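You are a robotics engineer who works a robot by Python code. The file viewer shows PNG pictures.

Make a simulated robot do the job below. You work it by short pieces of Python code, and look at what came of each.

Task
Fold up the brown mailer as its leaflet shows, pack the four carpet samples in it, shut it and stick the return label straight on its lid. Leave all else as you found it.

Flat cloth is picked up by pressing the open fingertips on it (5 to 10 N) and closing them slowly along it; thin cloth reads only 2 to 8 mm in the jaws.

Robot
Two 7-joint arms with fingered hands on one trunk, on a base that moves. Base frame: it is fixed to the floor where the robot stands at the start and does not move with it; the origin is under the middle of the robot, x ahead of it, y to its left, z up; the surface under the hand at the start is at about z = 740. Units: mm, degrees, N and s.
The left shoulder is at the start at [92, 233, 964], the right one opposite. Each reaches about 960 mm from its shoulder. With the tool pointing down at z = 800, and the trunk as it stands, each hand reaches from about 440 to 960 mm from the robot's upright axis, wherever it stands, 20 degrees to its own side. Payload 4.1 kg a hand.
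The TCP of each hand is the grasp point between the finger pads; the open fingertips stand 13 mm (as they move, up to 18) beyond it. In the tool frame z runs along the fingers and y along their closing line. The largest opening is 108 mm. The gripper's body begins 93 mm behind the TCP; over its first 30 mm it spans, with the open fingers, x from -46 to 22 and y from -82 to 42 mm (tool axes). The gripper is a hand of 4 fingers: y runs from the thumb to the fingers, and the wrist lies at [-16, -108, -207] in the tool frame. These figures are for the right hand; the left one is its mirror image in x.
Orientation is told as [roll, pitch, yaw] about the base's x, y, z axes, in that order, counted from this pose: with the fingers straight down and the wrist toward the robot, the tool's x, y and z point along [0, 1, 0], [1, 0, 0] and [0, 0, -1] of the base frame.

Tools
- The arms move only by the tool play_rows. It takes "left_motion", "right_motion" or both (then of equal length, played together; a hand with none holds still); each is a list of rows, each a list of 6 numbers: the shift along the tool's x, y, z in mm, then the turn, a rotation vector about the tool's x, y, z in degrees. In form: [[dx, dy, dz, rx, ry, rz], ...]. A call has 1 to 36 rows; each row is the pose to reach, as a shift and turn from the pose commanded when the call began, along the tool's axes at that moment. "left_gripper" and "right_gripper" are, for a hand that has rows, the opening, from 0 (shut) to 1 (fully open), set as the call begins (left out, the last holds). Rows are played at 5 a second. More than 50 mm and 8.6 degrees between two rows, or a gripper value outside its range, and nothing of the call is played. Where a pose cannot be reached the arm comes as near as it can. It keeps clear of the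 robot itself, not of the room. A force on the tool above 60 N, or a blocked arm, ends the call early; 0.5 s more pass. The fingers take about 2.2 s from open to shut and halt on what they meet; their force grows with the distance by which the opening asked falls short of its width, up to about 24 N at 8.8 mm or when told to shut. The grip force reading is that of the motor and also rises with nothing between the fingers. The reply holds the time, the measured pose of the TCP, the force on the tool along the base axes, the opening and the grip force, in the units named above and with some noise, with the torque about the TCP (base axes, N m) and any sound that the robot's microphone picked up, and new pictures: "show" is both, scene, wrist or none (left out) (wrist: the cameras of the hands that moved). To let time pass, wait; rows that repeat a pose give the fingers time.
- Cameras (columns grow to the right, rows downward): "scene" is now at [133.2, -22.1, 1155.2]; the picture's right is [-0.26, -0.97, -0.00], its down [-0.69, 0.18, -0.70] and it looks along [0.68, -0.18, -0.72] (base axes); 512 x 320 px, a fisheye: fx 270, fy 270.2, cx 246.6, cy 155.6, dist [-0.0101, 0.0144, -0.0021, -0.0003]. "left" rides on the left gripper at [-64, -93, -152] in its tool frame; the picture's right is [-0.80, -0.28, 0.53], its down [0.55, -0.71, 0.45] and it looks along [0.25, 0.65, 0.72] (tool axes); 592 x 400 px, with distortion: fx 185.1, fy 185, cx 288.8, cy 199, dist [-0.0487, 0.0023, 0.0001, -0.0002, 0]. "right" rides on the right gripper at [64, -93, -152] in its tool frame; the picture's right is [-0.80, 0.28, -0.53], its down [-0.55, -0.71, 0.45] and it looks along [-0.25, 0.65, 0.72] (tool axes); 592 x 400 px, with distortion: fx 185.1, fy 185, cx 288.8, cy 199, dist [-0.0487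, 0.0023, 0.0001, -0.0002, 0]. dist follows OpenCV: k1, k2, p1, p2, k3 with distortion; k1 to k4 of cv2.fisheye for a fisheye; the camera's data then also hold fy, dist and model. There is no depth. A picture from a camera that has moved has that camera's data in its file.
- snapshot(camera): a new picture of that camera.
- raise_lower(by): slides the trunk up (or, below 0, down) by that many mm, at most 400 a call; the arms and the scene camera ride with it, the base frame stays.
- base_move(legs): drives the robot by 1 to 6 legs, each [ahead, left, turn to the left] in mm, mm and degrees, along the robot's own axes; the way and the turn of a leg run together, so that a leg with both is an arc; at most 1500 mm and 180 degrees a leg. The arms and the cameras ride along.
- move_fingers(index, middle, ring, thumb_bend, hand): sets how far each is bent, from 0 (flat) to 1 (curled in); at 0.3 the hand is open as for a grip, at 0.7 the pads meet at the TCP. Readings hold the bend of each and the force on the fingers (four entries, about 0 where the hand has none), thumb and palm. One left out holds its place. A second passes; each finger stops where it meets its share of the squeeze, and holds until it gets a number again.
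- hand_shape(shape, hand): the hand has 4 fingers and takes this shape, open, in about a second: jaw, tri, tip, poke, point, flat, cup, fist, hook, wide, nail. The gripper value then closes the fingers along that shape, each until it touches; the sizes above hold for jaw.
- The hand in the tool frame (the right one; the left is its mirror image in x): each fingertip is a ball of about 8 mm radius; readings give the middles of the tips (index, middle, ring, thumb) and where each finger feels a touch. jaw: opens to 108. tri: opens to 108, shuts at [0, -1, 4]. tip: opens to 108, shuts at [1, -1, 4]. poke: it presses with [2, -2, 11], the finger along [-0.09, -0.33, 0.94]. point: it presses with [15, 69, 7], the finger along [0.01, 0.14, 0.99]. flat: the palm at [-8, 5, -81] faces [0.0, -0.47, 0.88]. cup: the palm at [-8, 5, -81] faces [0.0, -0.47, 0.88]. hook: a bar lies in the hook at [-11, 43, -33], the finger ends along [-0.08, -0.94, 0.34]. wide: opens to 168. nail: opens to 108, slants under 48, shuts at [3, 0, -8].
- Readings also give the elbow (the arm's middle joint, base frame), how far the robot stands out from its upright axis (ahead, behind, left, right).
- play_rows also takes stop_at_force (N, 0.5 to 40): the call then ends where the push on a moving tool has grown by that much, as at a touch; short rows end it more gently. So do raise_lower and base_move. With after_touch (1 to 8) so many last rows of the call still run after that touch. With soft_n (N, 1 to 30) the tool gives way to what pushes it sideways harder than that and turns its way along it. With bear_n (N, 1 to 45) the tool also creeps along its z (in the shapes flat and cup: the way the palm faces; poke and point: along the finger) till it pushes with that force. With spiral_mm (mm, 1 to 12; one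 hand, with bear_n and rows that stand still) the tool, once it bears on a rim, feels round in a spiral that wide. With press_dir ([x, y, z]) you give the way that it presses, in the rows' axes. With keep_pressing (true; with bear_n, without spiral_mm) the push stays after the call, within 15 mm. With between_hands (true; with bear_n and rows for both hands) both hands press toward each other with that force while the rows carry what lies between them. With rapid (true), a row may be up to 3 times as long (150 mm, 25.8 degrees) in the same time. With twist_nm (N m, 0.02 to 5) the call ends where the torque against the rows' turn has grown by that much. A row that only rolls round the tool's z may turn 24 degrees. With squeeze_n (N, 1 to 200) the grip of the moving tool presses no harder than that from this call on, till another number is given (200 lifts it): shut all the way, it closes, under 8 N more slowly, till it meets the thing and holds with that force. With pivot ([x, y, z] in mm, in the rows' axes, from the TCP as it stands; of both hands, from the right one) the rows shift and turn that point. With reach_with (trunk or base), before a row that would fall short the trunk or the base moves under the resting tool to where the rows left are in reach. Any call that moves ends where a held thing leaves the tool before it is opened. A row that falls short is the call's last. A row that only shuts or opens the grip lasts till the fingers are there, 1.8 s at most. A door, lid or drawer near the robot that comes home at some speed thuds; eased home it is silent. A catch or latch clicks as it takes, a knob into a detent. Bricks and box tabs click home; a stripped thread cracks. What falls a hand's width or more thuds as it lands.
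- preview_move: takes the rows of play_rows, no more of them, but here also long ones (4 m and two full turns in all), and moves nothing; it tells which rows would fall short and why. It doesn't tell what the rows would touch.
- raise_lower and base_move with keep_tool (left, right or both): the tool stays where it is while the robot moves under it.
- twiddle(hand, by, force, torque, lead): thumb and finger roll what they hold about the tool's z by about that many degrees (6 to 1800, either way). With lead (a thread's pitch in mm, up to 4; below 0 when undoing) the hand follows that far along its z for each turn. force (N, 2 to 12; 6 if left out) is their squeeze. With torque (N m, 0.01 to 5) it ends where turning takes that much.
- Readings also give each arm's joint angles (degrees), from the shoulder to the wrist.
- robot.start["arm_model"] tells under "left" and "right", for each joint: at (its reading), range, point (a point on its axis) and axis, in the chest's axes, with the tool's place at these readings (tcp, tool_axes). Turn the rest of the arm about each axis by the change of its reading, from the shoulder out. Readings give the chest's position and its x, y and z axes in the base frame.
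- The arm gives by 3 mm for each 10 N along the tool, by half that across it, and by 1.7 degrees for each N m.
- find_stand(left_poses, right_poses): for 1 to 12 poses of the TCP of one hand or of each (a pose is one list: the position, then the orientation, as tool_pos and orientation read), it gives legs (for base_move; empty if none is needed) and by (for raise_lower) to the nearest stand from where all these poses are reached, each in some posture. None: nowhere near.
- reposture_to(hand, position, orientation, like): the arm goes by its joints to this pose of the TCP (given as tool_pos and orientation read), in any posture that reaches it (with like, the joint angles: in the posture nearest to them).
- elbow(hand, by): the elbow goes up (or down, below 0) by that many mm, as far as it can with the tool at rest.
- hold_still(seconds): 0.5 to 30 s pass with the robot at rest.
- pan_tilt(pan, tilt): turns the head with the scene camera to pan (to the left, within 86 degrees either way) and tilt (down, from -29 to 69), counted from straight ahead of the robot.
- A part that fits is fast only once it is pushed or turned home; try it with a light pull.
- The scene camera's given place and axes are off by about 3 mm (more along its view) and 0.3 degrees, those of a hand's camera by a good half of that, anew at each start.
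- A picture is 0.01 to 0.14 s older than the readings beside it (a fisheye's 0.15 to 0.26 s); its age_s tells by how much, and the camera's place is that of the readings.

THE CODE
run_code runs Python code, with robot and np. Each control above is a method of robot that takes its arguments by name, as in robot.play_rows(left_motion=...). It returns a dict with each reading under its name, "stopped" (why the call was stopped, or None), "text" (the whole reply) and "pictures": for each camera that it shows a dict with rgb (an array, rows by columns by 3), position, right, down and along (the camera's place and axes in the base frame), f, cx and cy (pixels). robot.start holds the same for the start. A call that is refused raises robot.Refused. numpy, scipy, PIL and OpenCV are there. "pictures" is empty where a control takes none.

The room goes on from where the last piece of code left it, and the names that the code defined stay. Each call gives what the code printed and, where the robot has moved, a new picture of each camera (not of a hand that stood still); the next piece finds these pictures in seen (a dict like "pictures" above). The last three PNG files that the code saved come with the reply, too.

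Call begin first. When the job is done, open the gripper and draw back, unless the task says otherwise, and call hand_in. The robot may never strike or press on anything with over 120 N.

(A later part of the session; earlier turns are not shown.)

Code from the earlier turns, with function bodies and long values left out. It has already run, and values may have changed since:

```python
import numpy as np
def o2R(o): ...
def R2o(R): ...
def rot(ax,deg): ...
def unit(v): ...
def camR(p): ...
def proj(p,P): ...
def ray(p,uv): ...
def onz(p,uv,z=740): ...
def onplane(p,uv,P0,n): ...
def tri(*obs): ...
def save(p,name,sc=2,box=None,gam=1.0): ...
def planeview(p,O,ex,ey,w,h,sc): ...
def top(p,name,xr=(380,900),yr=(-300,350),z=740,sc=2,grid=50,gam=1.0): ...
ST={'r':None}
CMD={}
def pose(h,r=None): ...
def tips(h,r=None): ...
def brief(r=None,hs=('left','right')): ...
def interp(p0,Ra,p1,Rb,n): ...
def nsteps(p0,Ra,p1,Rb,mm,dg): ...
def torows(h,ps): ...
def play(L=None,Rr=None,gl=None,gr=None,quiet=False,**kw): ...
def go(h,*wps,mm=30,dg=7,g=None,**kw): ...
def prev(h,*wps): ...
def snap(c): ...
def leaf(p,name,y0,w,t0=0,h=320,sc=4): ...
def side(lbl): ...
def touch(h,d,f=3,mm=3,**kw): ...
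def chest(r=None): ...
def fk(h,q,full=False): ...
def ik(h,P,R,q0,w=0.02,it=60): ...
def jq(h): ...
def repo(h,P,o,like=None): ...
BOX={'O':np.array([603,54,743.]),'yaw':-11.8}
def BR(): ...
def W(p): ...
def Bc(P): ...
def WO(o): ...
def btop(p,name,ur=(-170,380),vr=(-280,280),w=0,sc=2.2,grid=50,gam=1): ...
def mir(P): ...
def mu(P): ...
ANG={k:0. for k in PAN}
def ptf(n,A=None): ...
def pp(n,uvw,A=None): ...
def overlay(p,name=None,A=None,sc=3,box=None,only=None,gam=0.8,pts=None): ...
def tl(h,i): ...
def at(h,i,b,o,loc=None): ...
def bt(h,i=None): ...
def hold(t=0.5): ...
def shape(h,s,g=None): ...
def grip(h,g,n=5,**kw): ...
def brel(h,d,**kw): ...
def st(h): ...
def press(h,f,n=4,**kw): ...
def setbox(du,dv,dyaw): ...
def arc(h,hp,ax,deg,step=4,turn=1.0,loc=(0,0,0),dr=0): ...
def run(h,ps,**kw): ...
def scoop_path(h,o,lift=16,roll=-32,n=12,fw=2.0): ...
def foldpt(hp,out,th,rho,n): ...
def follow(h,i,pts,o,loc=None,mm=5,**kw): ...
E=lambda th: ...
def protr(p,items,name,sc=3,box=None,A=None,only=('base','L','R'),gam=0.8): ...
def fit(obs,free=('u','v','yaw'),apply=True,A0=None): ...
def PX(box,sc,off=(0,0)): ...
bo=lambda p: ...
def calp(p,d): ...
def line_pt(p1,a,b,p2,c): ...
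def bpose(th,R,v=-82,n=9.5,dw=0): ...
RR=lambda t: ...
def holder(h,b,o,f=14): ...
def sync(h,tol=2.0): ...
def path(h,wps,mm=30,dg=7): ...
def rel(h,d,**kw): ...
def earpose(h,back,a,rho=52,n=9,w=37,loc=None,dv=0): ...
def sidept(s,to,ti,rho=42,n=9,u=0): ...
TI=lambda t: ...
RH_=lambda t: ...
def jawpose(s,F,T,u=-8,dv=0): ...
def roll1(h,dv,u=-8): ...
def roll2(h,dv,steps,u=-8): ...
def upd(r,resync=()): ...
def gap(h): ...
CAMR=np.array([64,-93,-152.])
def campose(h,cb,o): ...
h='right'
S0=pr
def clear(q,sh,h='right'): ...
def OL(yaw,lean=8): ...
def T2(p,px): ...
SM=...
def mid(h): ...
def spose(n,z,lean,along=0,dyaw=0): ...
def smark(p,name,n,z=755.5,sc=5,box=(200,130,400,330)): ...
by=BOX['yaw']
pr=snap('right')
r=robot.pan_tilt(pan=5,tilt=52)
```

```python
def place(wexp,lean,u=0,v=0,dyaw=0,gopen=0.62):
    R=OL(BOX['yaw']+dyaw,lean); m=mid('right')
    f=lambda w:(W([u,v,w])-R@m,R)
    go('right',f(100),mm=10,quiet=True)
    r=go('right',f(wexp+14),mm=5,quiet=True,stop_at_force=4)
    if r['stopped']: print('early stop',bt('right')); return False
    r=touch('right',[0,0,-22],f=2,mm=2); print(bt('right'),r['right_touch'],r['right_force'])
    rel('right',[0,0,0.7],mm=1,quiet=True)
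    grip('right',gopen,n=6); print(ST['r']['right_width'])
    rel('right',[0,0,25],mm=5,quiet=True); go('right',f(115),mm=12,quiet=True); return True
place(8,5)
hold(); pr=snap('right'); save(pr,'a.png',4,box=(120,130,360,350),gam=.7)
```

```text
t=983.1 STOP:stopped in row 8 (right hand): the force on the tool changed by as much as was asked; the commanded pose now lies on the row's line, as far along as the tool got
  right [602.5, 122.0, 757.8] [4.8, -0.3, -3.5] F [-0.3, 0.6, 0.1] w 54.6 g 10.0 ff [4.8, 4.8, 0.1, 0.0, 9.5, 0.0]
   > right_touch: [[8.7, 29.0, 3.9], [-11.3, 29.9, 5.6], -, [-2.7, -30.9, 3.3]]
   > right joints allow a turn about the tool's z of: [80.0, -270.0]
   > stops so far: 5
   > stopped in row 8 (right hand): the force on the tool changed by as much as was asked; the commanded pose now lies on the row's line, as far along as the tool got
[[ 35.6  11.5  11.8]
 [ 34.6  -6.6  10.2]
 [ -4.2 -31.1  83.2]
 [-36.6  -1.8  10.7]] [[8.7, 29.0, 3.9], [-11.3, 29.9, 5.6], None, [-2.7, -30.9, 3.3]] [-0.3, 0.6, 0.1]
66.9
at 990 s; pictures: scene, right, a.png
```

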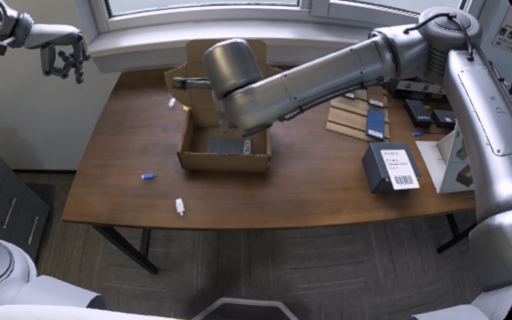

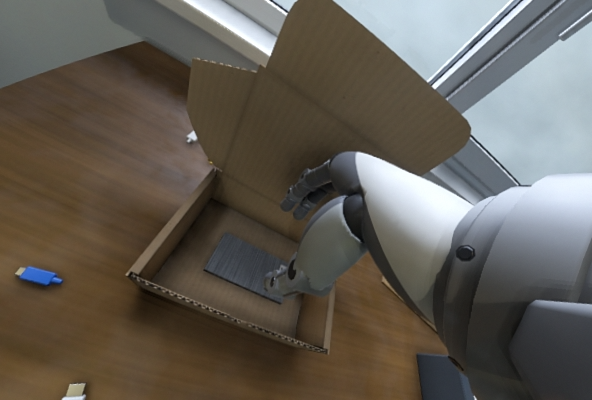

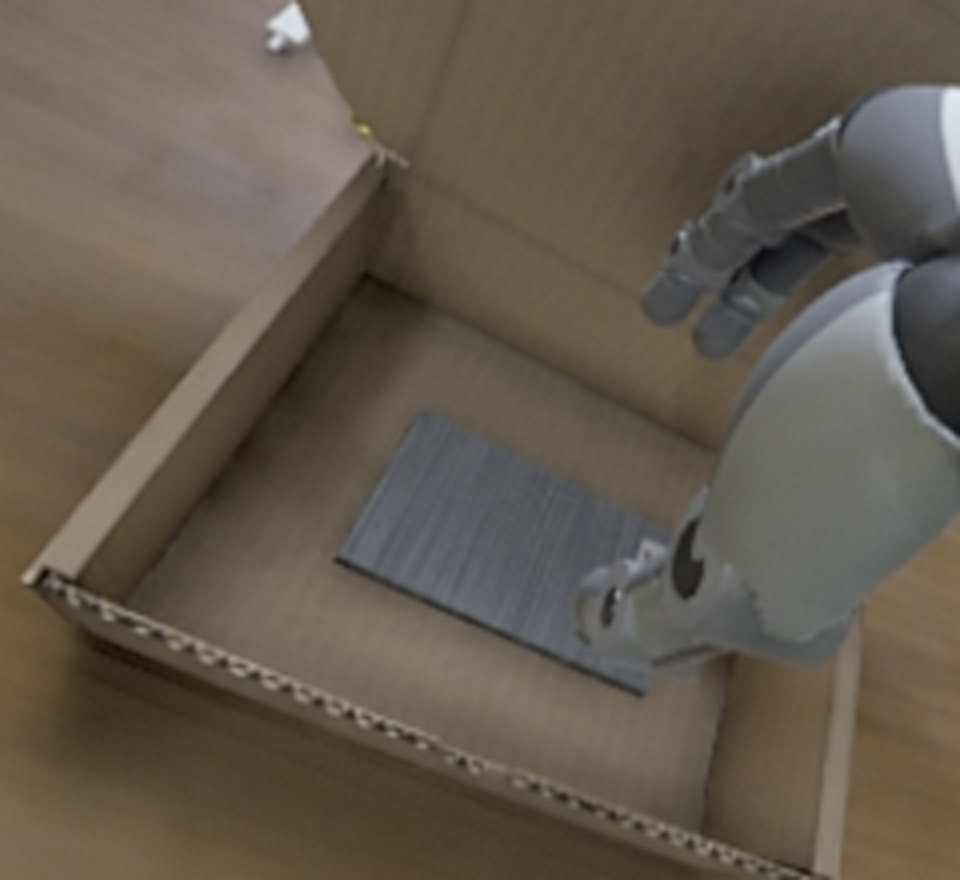

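```python
def back(lean): 
    go('right',(W([-25,-120,135]),OL(BOX['yaw'],lean)),(np.array([640,-170,870.]),OL(-55,lean)),mm=22,dg=7,g=0.68,quiet=True)
back(5)
go(h,spose('harb',840,5),spose('harb',790,5),mm=15); print(tips(h),jq(h),ST['r']['right_elbow'],clear(jq(h),np.zeros(3)))
hold(); pr=snap('right'); smark(pr,'a.png','harb',box=(150,130,400,350),sc=4)
```

```text
t=996.7 
  right [693.7, -327.5, 793.8] [4.7, -0.2, -110.9] F [0.1, 0.8, 0.7] w 72.5 g 0.1 ff [0.0, 0.0, 0.0, 0.0, 0.0, 0.0]
   > right joints allow a turn about the tool's z of: [20.0, -240.0]
   > stops so far: 5
[[ 688.1 -372.4  790.1]
 [ 669.4 -365.8  788.3]
 [ 666.8 -310.5  851. ]
 [ 705.5 -283.4  790. ]] [ 81.7  48.4 -94.9  84.2  77.2 -99.5 161. ] [413.0, -378.2, 1112.4] 180.8009300663738
at 997 s; pictures: scene, right, a.png
```

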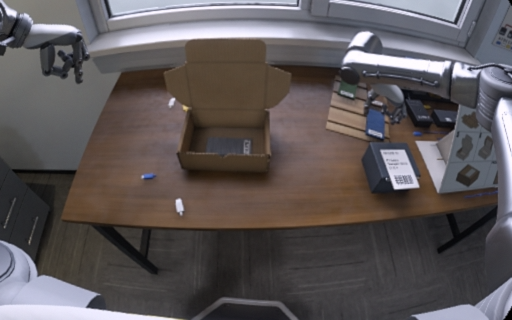

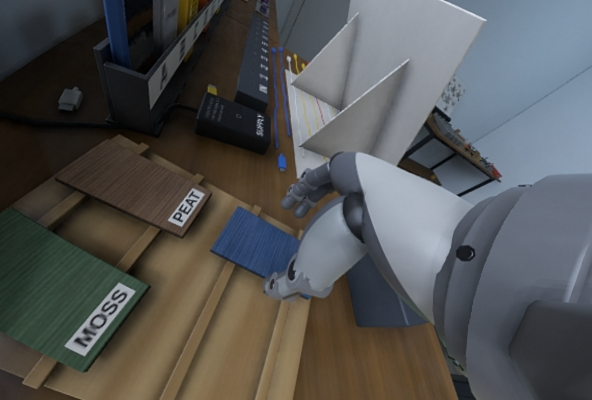

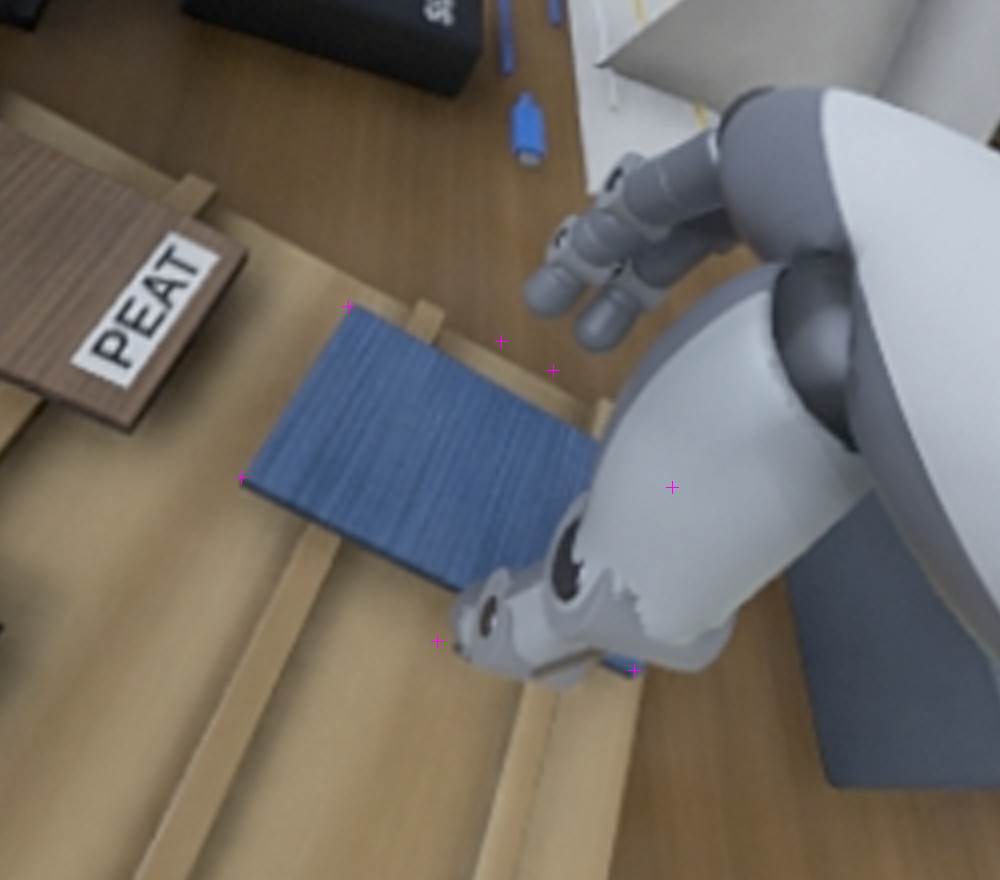

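```python
def pick(n,lean,along=2,dyaw=0,zmin=752):
    go('right',spose(n,766,lean,along,dyaw),mm=6,quiet=True,stop_at_force=4)
    r=touch('right',[0,0,zmin-766],f=2,mm=2); print(tips('right'),r['right_touch'])
    if r['stopped']: rel('right',[0,0,0.6],mm=1,quiet=True)
    r=grip('right',0.0,n=8,squeeze_n=10); brief(r,('right',)); print(tips('right'))
    rel('right',[0,0,25],mm=5,quiet=True); print(ST['r']['right_width'],ST['r']['right_force'],ST['r']['right_finger forces'])
pick('harb',5)
pr=snap('right'); save(pr,'a.png',5,box=(190,150,380,340),gam=.7)
```

```text
t=1000.7 STOP:stopped in row 7 (right hand): the force on the tool changed by as much as was asked; the commanded pose now lies on the row's line, as far along as the tool got
  right [694.4, -325.8, 758.9] [4.7, -0.2, -110.9] F [0.1, 0.4, -0.5] w 73.2 g 0.0 ff [0.0, 0.6, 0.1, 0.0, 0.0, 0.1]
   > right_touch: [-, [-13.6, 44.6, 13.5], -, -]
   > right joints allow a turn about the tool's z of: [20.0, -230.0]
   > stops so far: 5
   > stopped in row 7 (right hand): the force on the tool changed by as much as was asked; the commanded pose now lies on the row's line, as far along as the tool got
[[ 688.8 -370.7  755.2]
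 [ 670.9 -364.2  754.4]
 [ 667.5 -308.8  816.1]
 [ 706.2 -281.7  755.1]] [None, [-13.6, 44.6, 13.5], None, None]
t=1004.2 
  right [695.1, -328.3, 760.1] [4.7, -0.2, -110.9] F [0.2, -0.3, 0.5] w 54.8 g 10.0 ff [5.2, 4.8, 0.0, 0.0, 10.0, 0.0]
   > right_touch: [[9.5, 29.1, 3.7], [-9.7, 29.3, 3.7], -, [-3.3, -30.8, 2.9]]
   > right joints allow a turn about the tool's z of: [20.0, -230.0]
   > stops so far: 5
[[ 692.6 -364.6  757.2]
 [ 673.5 -357.8  755.2]
 [ 665.4 -311.1  829.4]
 [ 704.8 -291.8  756.4]]
54.8 [0.0, -0.3, 0.0] [5.2, 4.7, 0.0, 0.1, 9.9, 0.1]
at 1006 s; pictures: scene, right, a.png
```

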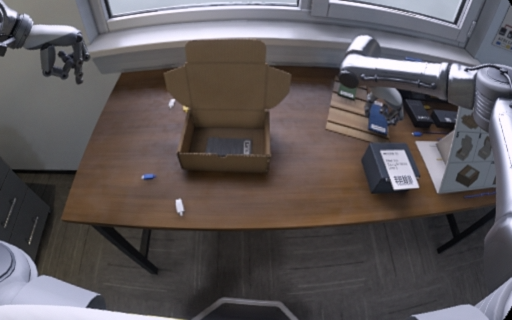

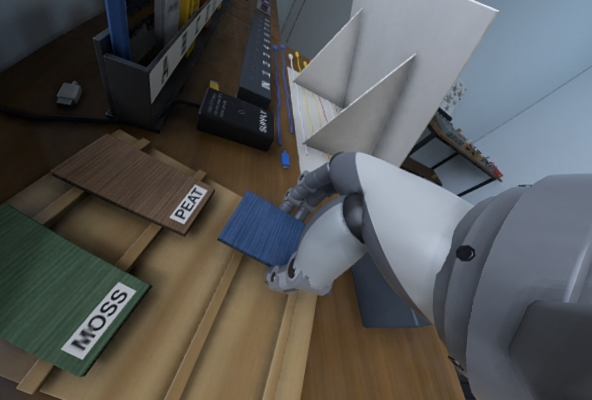

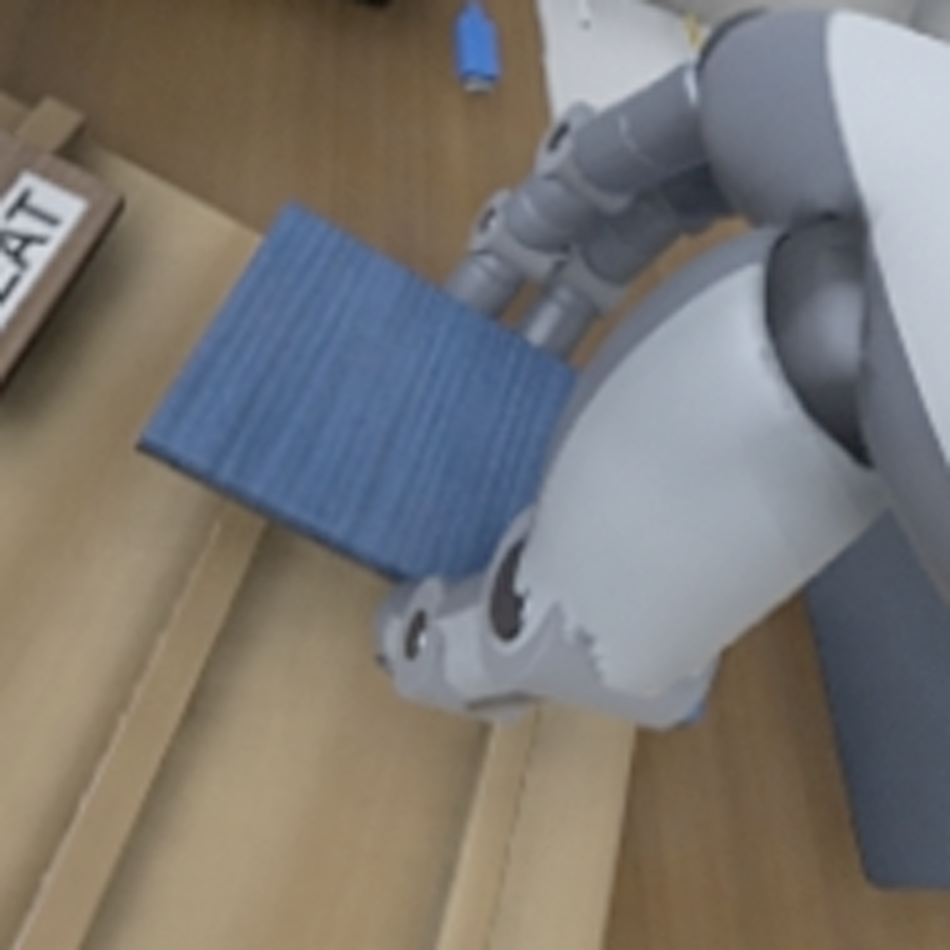

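```python
def carry(lean):
    by=BOX['yaw']; p=CMD['right'][0]
    go('right',(np.array([p[0]-10,p[1]+10,865.]),None),mm=12,quiet=True)
    r=go('right',(np.array([645,-165,870.]),OL(-55,lean)),(W([-25,-120,125]),OL(by,lean)),(W([-10,-10,115]),OL(by,lean)),mm=18,dg=6,quiet=True)
    print(r['right_width'],jq('right'))
carry(5); place(10,5)
hold(); pr=snap('right'); save(pr,'a.png',4,box=(120,130,360,350),gam=.7)
```

```text
54.4 [ 94.7  31.3 -96.2 119.7  47.9 -76.8 119.7]
t=1020.9 STOP:stopped in row 8 (right hand): the force on the tool changed by as much as was asked; the commanded pose now lies on the row's line, as far along as the tool got
  right [603.2, 122.0, 758.3] [5.1, 0.3, -3.3] F [-0.4, -0.7, -0.5] w 53.9 g 9.4 ff [4.8, 4.4, 0.0, 0.0, 9.2, 0.1]
   > right_touch: [[9.7, 29.3, 3.7], [-8.5, 28.3, 5.0], -, [-4.8, -31.6, 3.0]]
   > right joints allow a turn about the tool's z of: [80.0, -270.0]
   > stops so far: 5
   > stopped in row 8 (right hand): the force on the tool changed by as much as was asked; the commanded pose now lies on the row's line, as far along as the tool got
[[ 34.8  11.7  12.2]
 [ 37.   -6.5   9.9]
 [ -3.7 -32.7  84.4]
 [-36.6  -2.4  11.9]] [[9.7, 29.3, 3.7], [-8.5, 28.3, 5.0], None, [-4.8, -31.6, 3.0]] [-0.4, -0.7, -0.5]
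67.3
at 1028 s; pictures: scene, right, a.png
```

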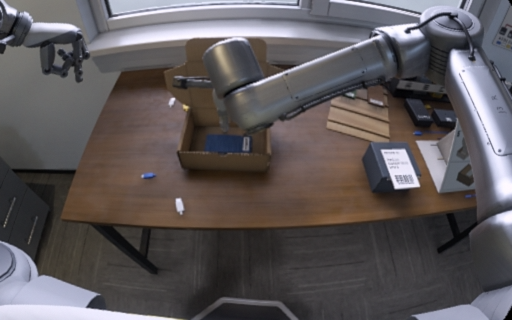

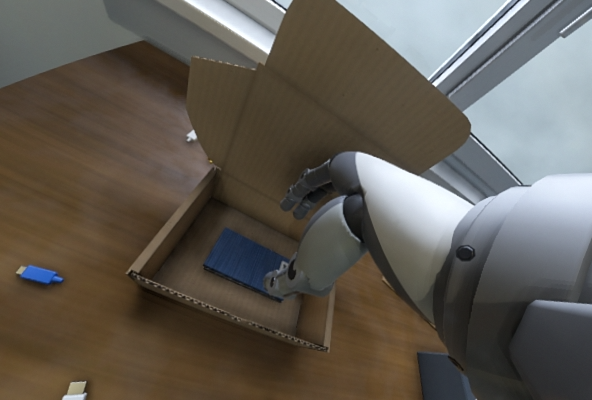

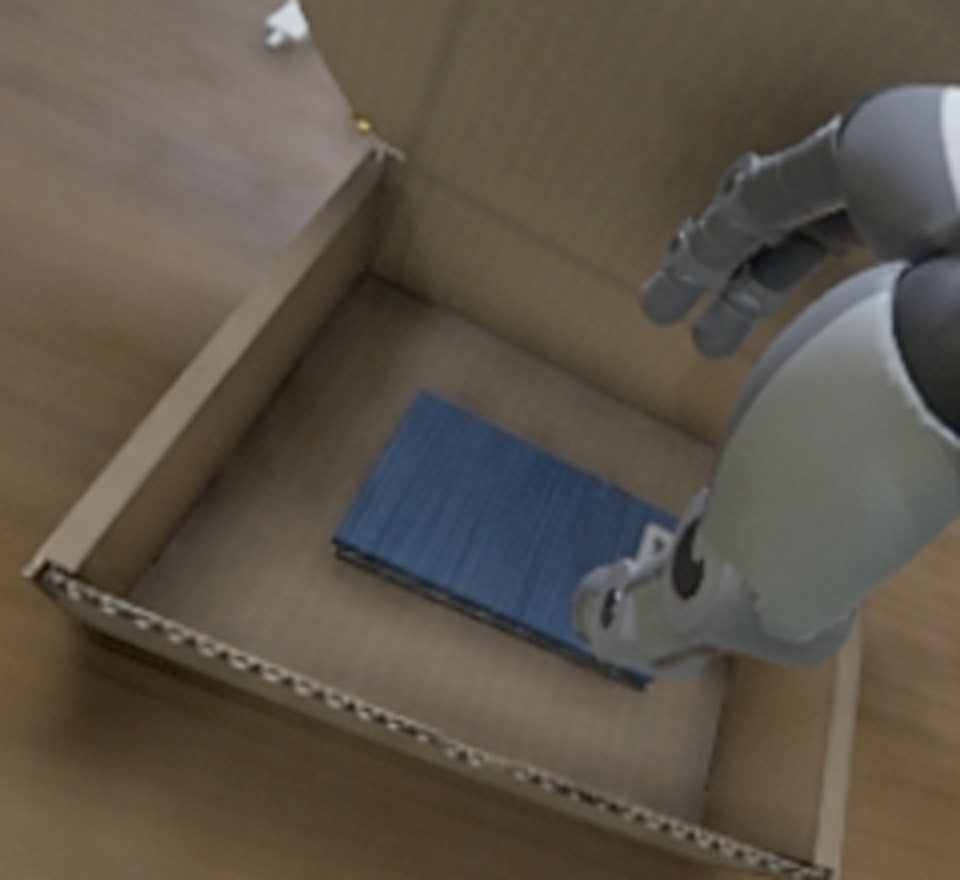

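```python
back(5)
print(ST['r']['robot x, y, heading'],ST['r']['chest position'],ST['r']['trunk travel left (down, up)'])
def ik_stand(P_,R_,dhead,dz,dxy=(0,0),q0=None):
    bx,by_,hd=ST['r']['robot x, y, heading']; c=np.array([bx,by_,0]); Q=rot('z',-dhead)
    return ik('right',Q@(P_-c-[dxy[0],dxy[1],dz])+c,Q@R_,q0 if q0 is not None else np.array([80,25,-80,45,62,-100,135.]))
for dh,dz in ((0,-100),(4.7,-100),(10,-100),(15,-100)):
    for n in ('peat','moss'):
        s=''
        for lean,al,dy in ((5,0,0),(12,-8,0),(18,-10,0),(14,-10,8)):
            P_,R_=spose(n,755,lean,al,dy); q,e=ik_stand(P_,R_,dh,dz); s+=' | e%.0f j4 %.0f j6 %.0f'%(e,q[3],q[5])
        print(dh,dz,n,s)
```

```text
[8.9, 70.5, -4.7] [21.2, 72.9, 1095.3] [-602.0, 338.0]
0 -100 peat  | e18 j4 21 j6 -86 | e0 j4 35 j6 -92 | e0 j4 51 j6 -94 | e0 j4 53 j6 -91
0 -100 moss  | e48 j4 21 j6 -90 | e25 j4 21 j6 -88 | e9 j4 21 j6 -86 | e6 j4 21 j6 -84
4.7 -100 peat  | e5 j4 21 j6 -88 | e0 j4 50 j6 -96 | e0 j4 60 j6 -96 | e0 j4 62 j6 -93
4.7 -100 moss  | e34 j4 21 j6 -92 | e10 j4 21 j6 -90 | e0 j4 33 j6 -96 | e0 j4 39 j6 -95
10 -100 peat  | e0 j4 41 j6 -98 | e0 j4 60 j6 -98 | e0 j4 68 j6 -97 | e0 j4 69 j6 -94
10 -100 moss  | e18 j4 21 j6 -94 | e0 j4 34 j6 -100 | e0 j4 50 j6 -102 | e0 j4 53 j6 -99
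15 -100 peat  | e0 j4 52 j6 -100 | e0 j4 67 j6 -99 | e0 j4 74 j6 -100 | e0 j4 74 j6 -98
15 -100 moss  | e4 j4 21 j6 -95 | e0 j4 49 j6 -104 | e0 j4 60 j6 -104 | e0 j4 62 j6 -101
at 1031 s; pictures: scene, right
```

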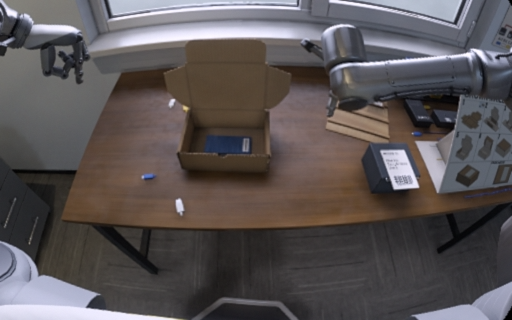

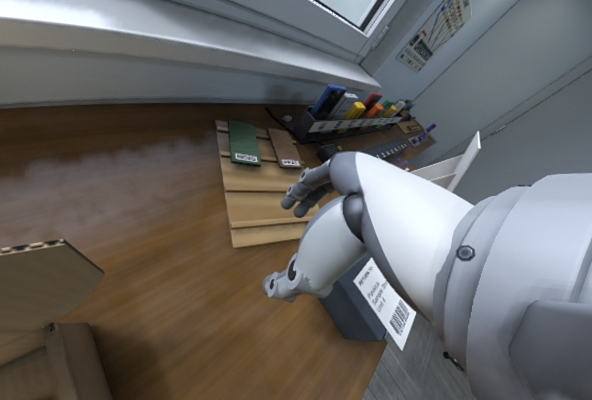

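```python
go(h,(np.array([690,-210,900.]),OL(-70,8)),mm=20,quiet=True)
r=upd(robot.raise_lower(by=-100,keep_tool='right'),('left','right')); brief(r,())
r=upd(robot.base_move(legs=[[0,0,10]],keep_tool='right'),('left','right')); brief(r); print(r['robot x, y, heading'],r['chest position'],jq(h))
for n in ('peat','moss'):
    s=''
    for lean,al,dy in ((5,0,0),(8,-5,0),(12,-8,0),(15,-10,0),(18,-10,0),(14,-10,8)):
        P_,R_=spose(n,755,lean,al,dy); q,e=ik_stand(P_,R_,0,0); s+=' | e%.0f j4 %.0f j6 %.0f'%(e,q[3],q[5])
    print(n,s)
```

```text
t=1034.3 
   > stops so far: 5
t=1036.5 
  left [482.8, 500.7, 927.8] [-0.1, -0.3, -34.8] F [0.1, 0.0, 0.3] w 0.0 g 0.1 ff [0.1, 0.0, 0.0, 0.0, 0.1, 0.1]
  right [687.2, -211.5, 900.2] [8.0, -0.1, -69.7] F [0.3, 0.9, -0.1] w 72.7 g 0.0 ff [0.0, 0.0, 0.0, 0.0, 0.0, 0.0]
   > stops so far: 5
[10.8, 68.0, 5.4] [16.0, 69.6, 996.7] [  97.6   71.5  -91.2  117.    74.1 -100.5  140.6]
peat  | e0 j4 37 j6 -97 | e0 j4 49 j6 -98 | e0 j4 58 j6 -98 | e0 j4 63 j6 -98 | e0 j4 67 j6 -97 | e0 j4 68 j6 -94
moss  | e21 j4 21 j6 -93 | e10 j4 21 j6 -93 | e0 j4 27 j6 -98 | e0 j4 41 j6 -100 | e0 j4 47 j6 -101 | e0 j4 50 j6 -99
at 1036 s; pictures: scene, right, left
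```

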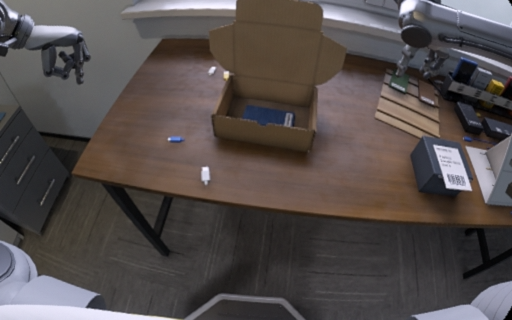

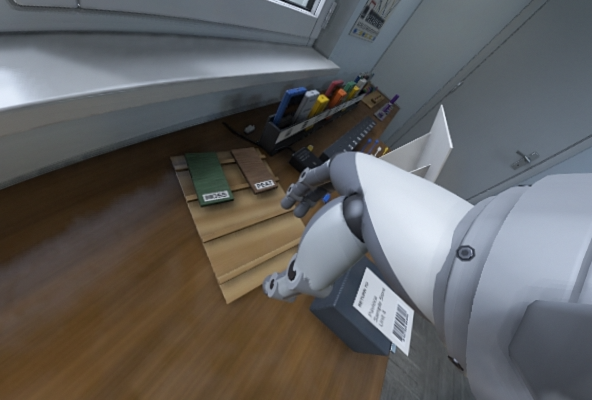

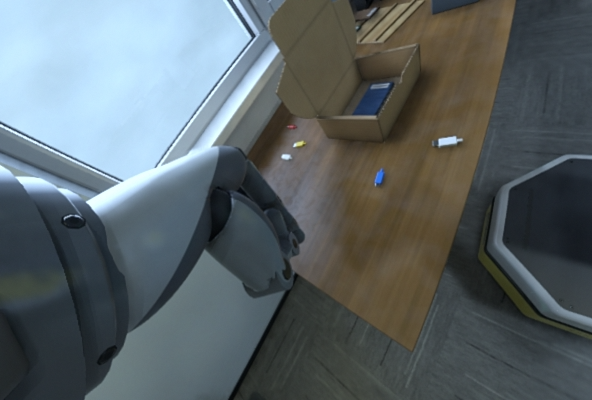

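```python
go(h,spose('peat',890,8,-25),mm=15,g=0.66,quiet=True); hold(); S3=snap('right')
r=go(h,spose('peat',800,8,-6),mm=8,stop_at_force=3); print(tips(h),jq(h),ST['r']['right_elbow'],clear(jq(h),np.zeros(3)))
hold(); pr=snap('right'); smark(pr,'a.png','peat',box=(130,60,400,350),sc=3.5)
```

```text
t=1044.5 
  right [830.5, -369.3, 801.7] [8.1, 0.1, -106.9] F [0.3, 0.2, -0.1] w 71.1 g 0.0 ff [0.0, 0.0, 0.0, 0.0, 0.0, 0.1]
   > right joints allow a turn about the tool's z of: [10.0, -110.0]
   > stops so far: 5
[[ 828.7 -412.9  798.4]
 [ 809.9 -409.4  795.8]
 [ 799.3 -352.3  857.3]
 [ 838.9 -326.8  798.5]] [ 85.9  51.  -95.3  55.1  75.7 -95.7 135.6] [474.3, -311.4, 1041.2] 178.87697313363194
at 1045 s; pictures: scene, right, a.png
```

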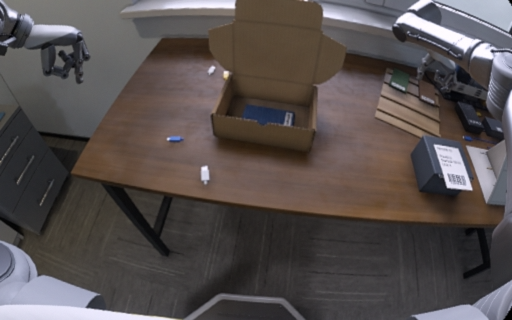

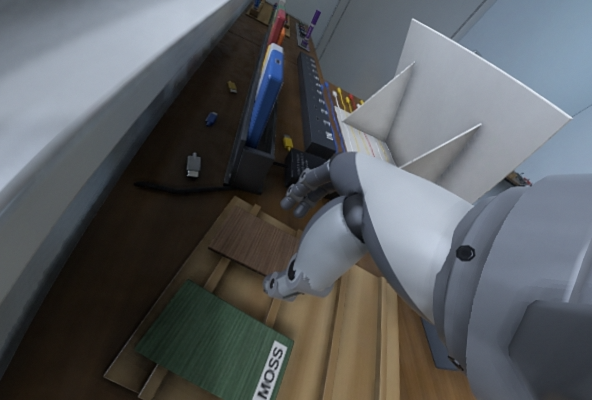

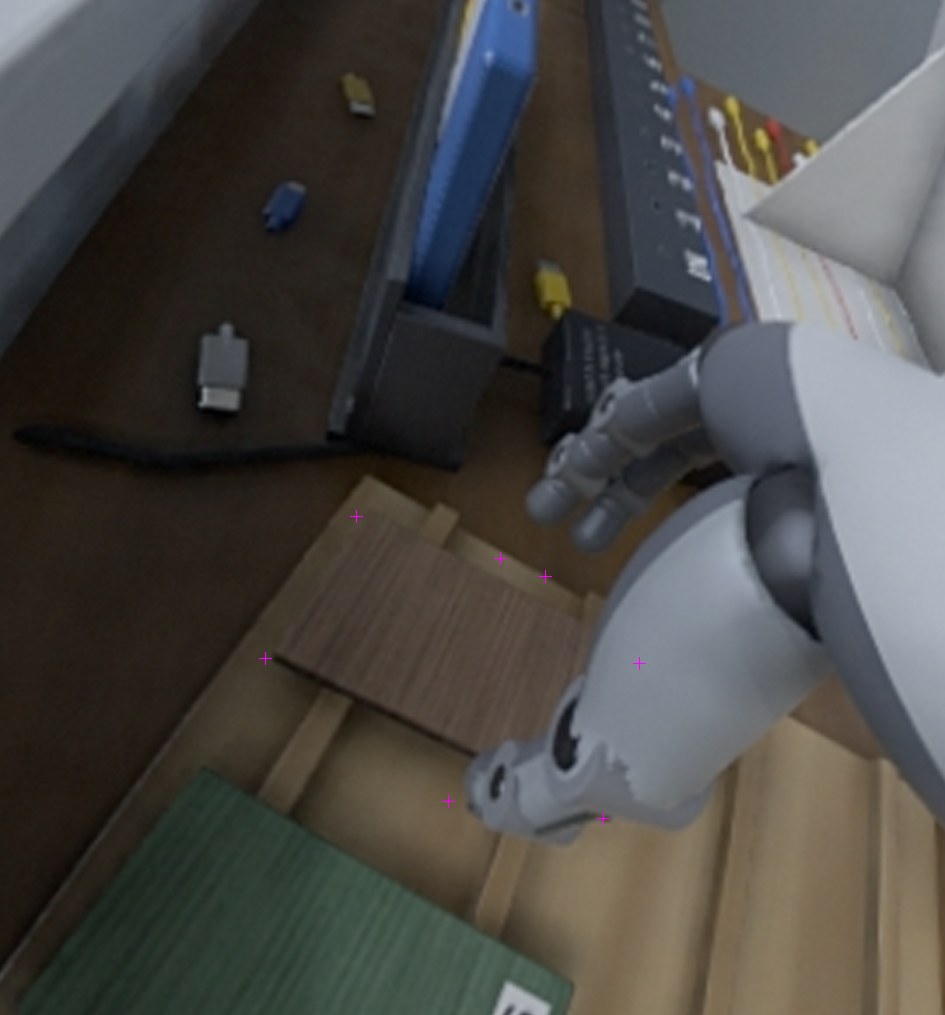

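```python
pick('peat',8,along=-5)
pr=snap('right'); save(pr,'a.png',5,box=(190,150,380,340),gam=.6)
for P_ in (W([0,0,15]),W([-10,-10,115]),W([-25,-120,125])):
    q,e=ik('right',P_,OL(BOX['yaw'],8),np.array([85,30,-85,125,45,-95,115.])); print(q,e)
```

```text
t=1048.8 STOP:stopped in row 7 (right hand): the force on the tool changed by as much as was asked; the commanded pose now lies on the row's line, as far along as the tool got
  right [831.3, -372.0, 760.9] [8.1, 0.1, -106.9] F [0.5, 0.5, -0.2] w 70.8 g 0.0 ff [0.1, 0.4, 0.0, 0.0, 0.0, 0.1]
   > right_touch: [-, [-13.9, 43.0, 13.4], -, -]
   > right joints allow a turn about the tool's z of: [10.0, -110.0]
   > stops so far: 5
   > stopped in row 7 (right hand): the force on the tool changed by as much as was asked; the commanded pose now lies on the row's line, as far along as the tool got
[[ 829.5 -415.6  757.6]
 [ 809.4 -410.5  755.6]
 [ 800.1 -355.   816.5]
 [ 839.7 -329.5  757.7]] [None, [-13.9, 43.0, 13.4], None, None]
t=1052.1 
  right [831.7, -371.8, 761.0] [8.1, 0.2, -106.9] F [0.5, 0.7, 0.0] w 55.3 g 10.2 ff [4.6, 4.9, 0.0, 0.0, 9.5, 0.0]
   > right_touch: [[10.0, 29.2, 3.5], [-9.0, 30.7, 4.1], -, [-2.8, -29.8, 2.7]]
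   > right joints allow a turn about the tool's z of: [10.0, -110.0]
   > stops so far: 5
[[ 831.3 -409.9  758.8]
 [ 813.8 -404.1  755.1]
 [ 796.9 -355.7  827.2]
 [ 839.6 -337.1  756.8]]
55.3 [0.4, -0.3, -0.7] [4.7, 4.8, 0.0, 0.0, 9.5, 0.1]
[ 78.3  40.7 -83.6 123.7  41.8 -86.9 115.1] 0.0018050582708920458
[ 85.9  45.  -74.8 128.4  55.  -91.9 112.9] 0.0022685841024535033
[ 82.8  63.5 -73.8 140.9  56.4 -86.6 109.3] 0.00483044704242302
at 1054 s; pictures: scene, right, a.png
```

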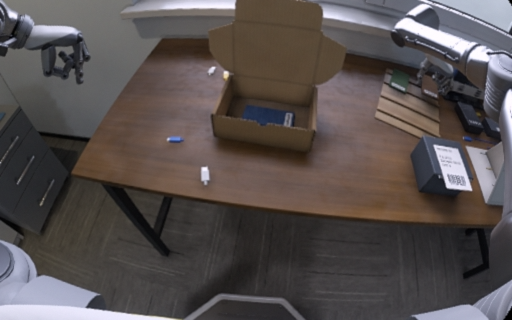

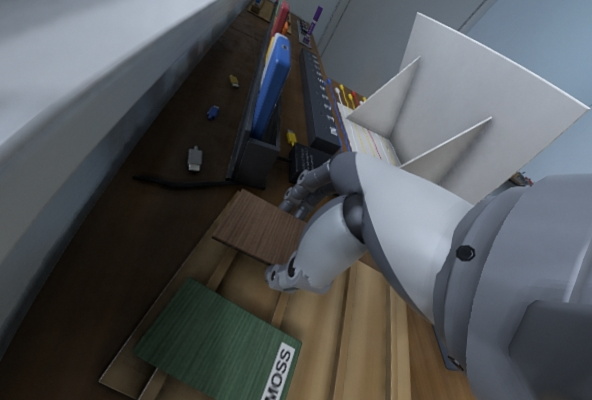

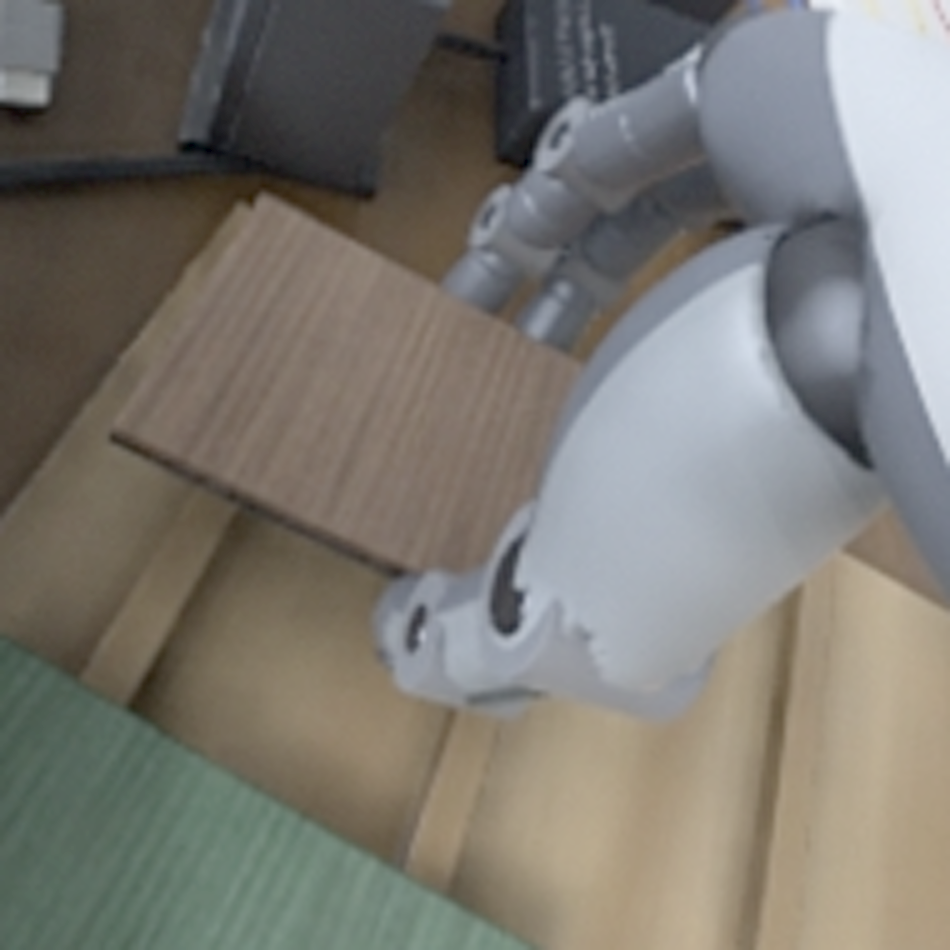

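```python
def carry(lean):
    by=BOX['yaw']; p=CMD['right'][0]
    go('right',(np.array([p[0]-30,p[1]+20,865.]),None),mm=12,quiet=True)
    r=go('right',(np.array([650,-180,890.]),OL(-50,lean)),(W([-8,-140,155]),OL(by-5,lean)),(W([-8,-10,120]),OL(by,lean)),mm=18,dg=6,quiet=True)
    print(r['right_width'],jq('right'),r['right_elbow'])
def back(lean): 
    go('right',(W([-8,-140,160]),OL(BOX['yaw']-5,lean)),(np.array([655,-190,895.]),OL(-50,lean)),mm=22,dg=7,g=0.66,quiet=True)
carry(8); place(16,8,v=-3)
hold(); pr=snap('right'); save(pr,'a.png',4,box=(120,130,360,350),gam=.7)
```

```text
55.3 [ 98.9  48.1 -88.7 129.4  58.9 -80.8 119.6] [480.0, -265.6, 1124.6]
t=1068.9 STOP:stopped in row 9 (right hand): the force on the tool changed by as much as was asked; the commanded pose now lies on the row's line, as far along as the tool got
  right [603.4, 117.1, 765.7] [8.1, 0.0, -3.5] F [-0.5, 0.5, 1.0] w 53.9 g 10.5 ff [4.9, 4.6, 0.0, 0.0, 9.3, 0.0]
   > right_touch: [[9.4, 30.1, 3.9], [-10.6, 30.3, 4.7], -, [-3.1, -30.2, 3.3]]
   > right joints allow a turn about the tool's z of: [70.0, -360.0]
   > stops so far: 5
   > stopped in row 9 (right hand): the force on the tool changed by as much as was asked; the commanded pose now lies on the row's line, as far along as the tool got
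[[ 37.3   7.5  20.3]
 [ 37.8 -12.3  16.3]
 [ -4.  -41.2  88.9]
 [-34.   -5.7  18.4]] [[9.4, 30.1, 3.9], [-10.6, 30.3, 4.7], None, [-3.1, -30.2, 3.3]] [-0.5, 0.5, 1.0]
68.0
at 1075 s; pictures: scene, right, a.png
```

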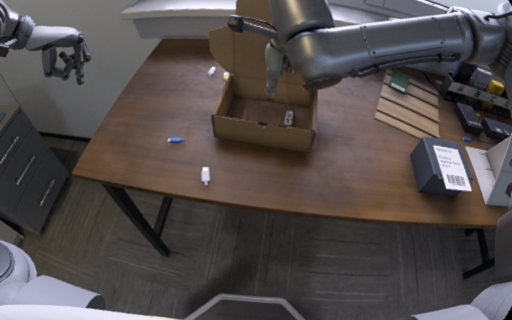

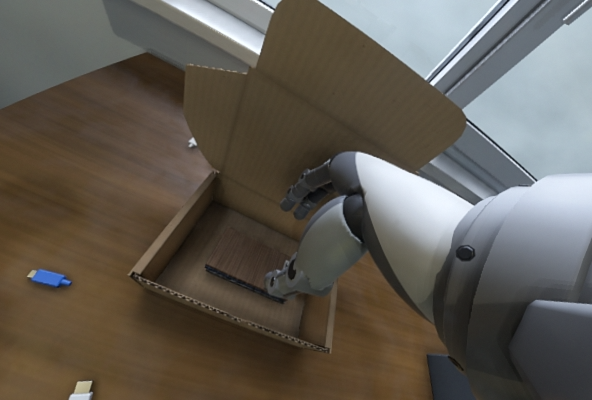

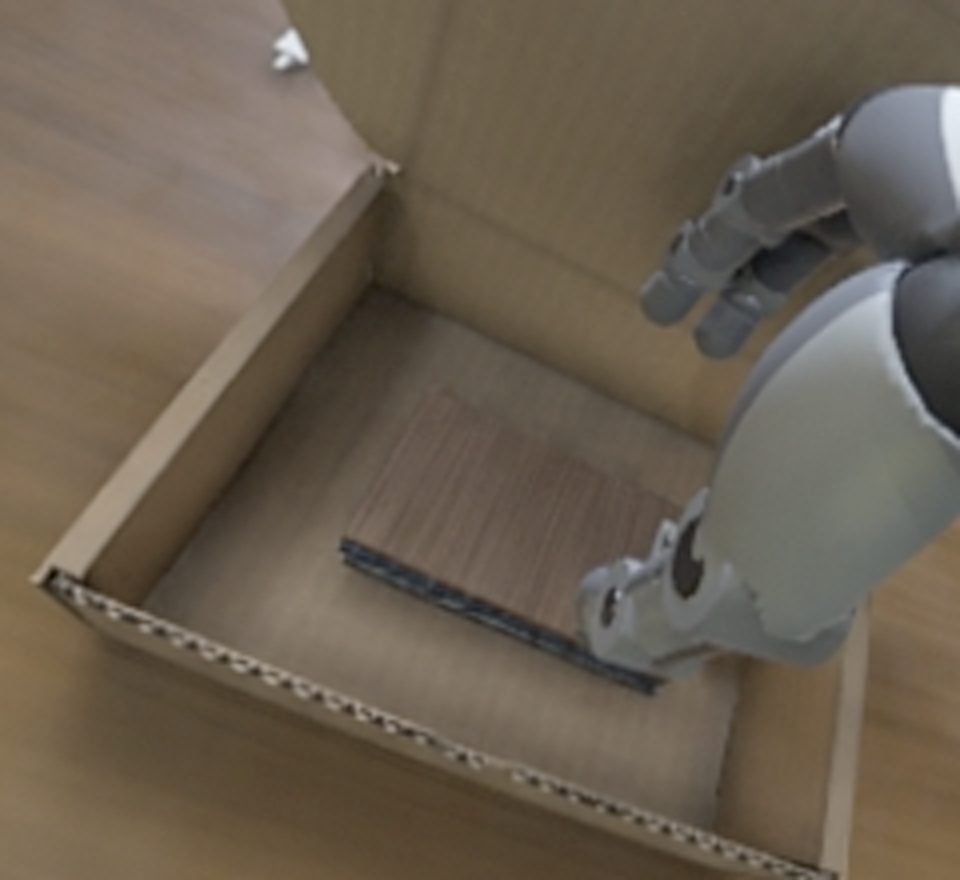

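```python
back(8)
go(h,(np.array([760,-230,880.]),OL(-95,9)),mm=20,quiet=True)
r=upd(robot.base_move(legs=[[0,0,9]],keep_tool='right'),('left','right')); brief(r,('right',)); print(r['robot x, y, heading'],jq(h))
for lean,al in ((8,-5),(9,-7),(12,-8)):
    P_,R_=spose('moss',755,lean,al); q,e=ik_stand(P_,R_,0,0); print(lean,q,e,P_+R_@CAMR)
```

```text
t=1082.8 
  right [759.4, -228.9, 878.8] [9.4, -0.3, -94.8] F [-0.3, -0.5, 0.5] w 71.5 g 0.0 ff [0.1, 0.0, 0.0, 0.0, 0.0, 0.1]
   > stops so far: 5
[10.4, 70.9, 14.2] [  95.    73.1  -95.5  100.4   80.5 -105.8  154.6]
8 [  74.6   47.5  -76.7   45.8   64.3 -104.5  140.8] 0.005762291633123564 [ 939.1 -207.5  918.6]
9 [  74.    48.9  -76.3   49.1   63.9 -104.8  143. ] 0.006790165309709132 [ 934.6 -205.6  919.3]
12 [  72.9   51.2  -75.8   55.    62.5 -104.8  147.7] 0.008155794493387174 [ 925.7 -201.9  921.3]
at 1083 s; pictures: scene, right, left
```

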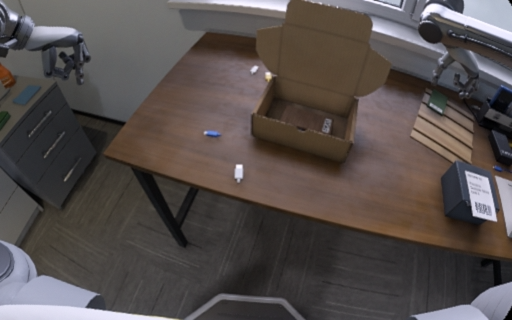

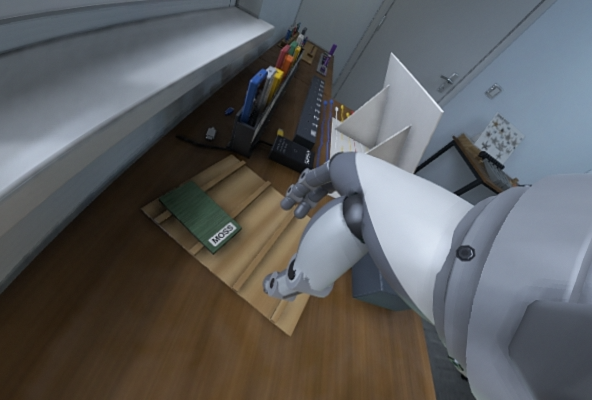

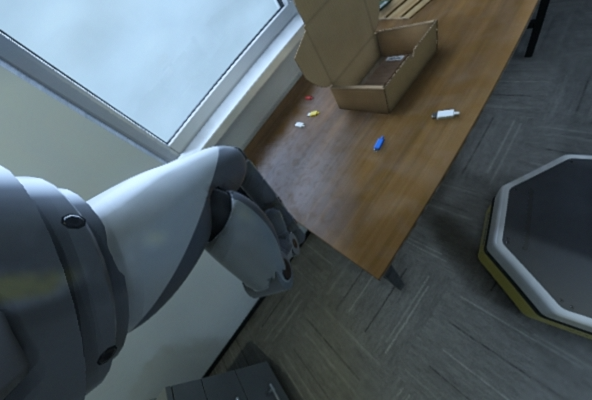

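```python
pr=snap('right')
for z in (860,900,920):
    print(z,[onz(pr,p_,z) for p_ in ((0,200),(140,115),(272,27))],[onz(S0,p_,z) for p_ in ((70,22),(200,95),(320,150))])
save(S0,'a.png',2);save(pr,'b.png',2)
```

```text
860 [array([ 979.7, -172. ,  860. ]), array([ 970.8, -316.7,  860. ]), array([ 1009.4, -1054.9,   860. ])] [array([919.3,  91.6, 860. ]), array([ 888.8, -102.9,  860. ]), array([ 901.4, -367.6,  860. ])]
900 [array([ 940.9, -164.7,  900. ]), array([ 934.1, -277. ,  900. ]), array([ 964., -850.,  900.])] [array([856.7,  49.4, 900. ]), array([ 831.7, -109.7,  900. ]), array([ 842.1, -326.2,  900. ])]
920 [array([ 921.5, -161.1,  920. ]), array([ 915.7, -257.2,  920. ]), array([ 941.3, -747.5,  920. ])] [array([825.4,  28.3, 920. ]), array([ 803.2, -113.1,  920. ]), array([ 812.4, -305.5,  920. ])]
at 1083 s; pictures: a.png, b.png
```

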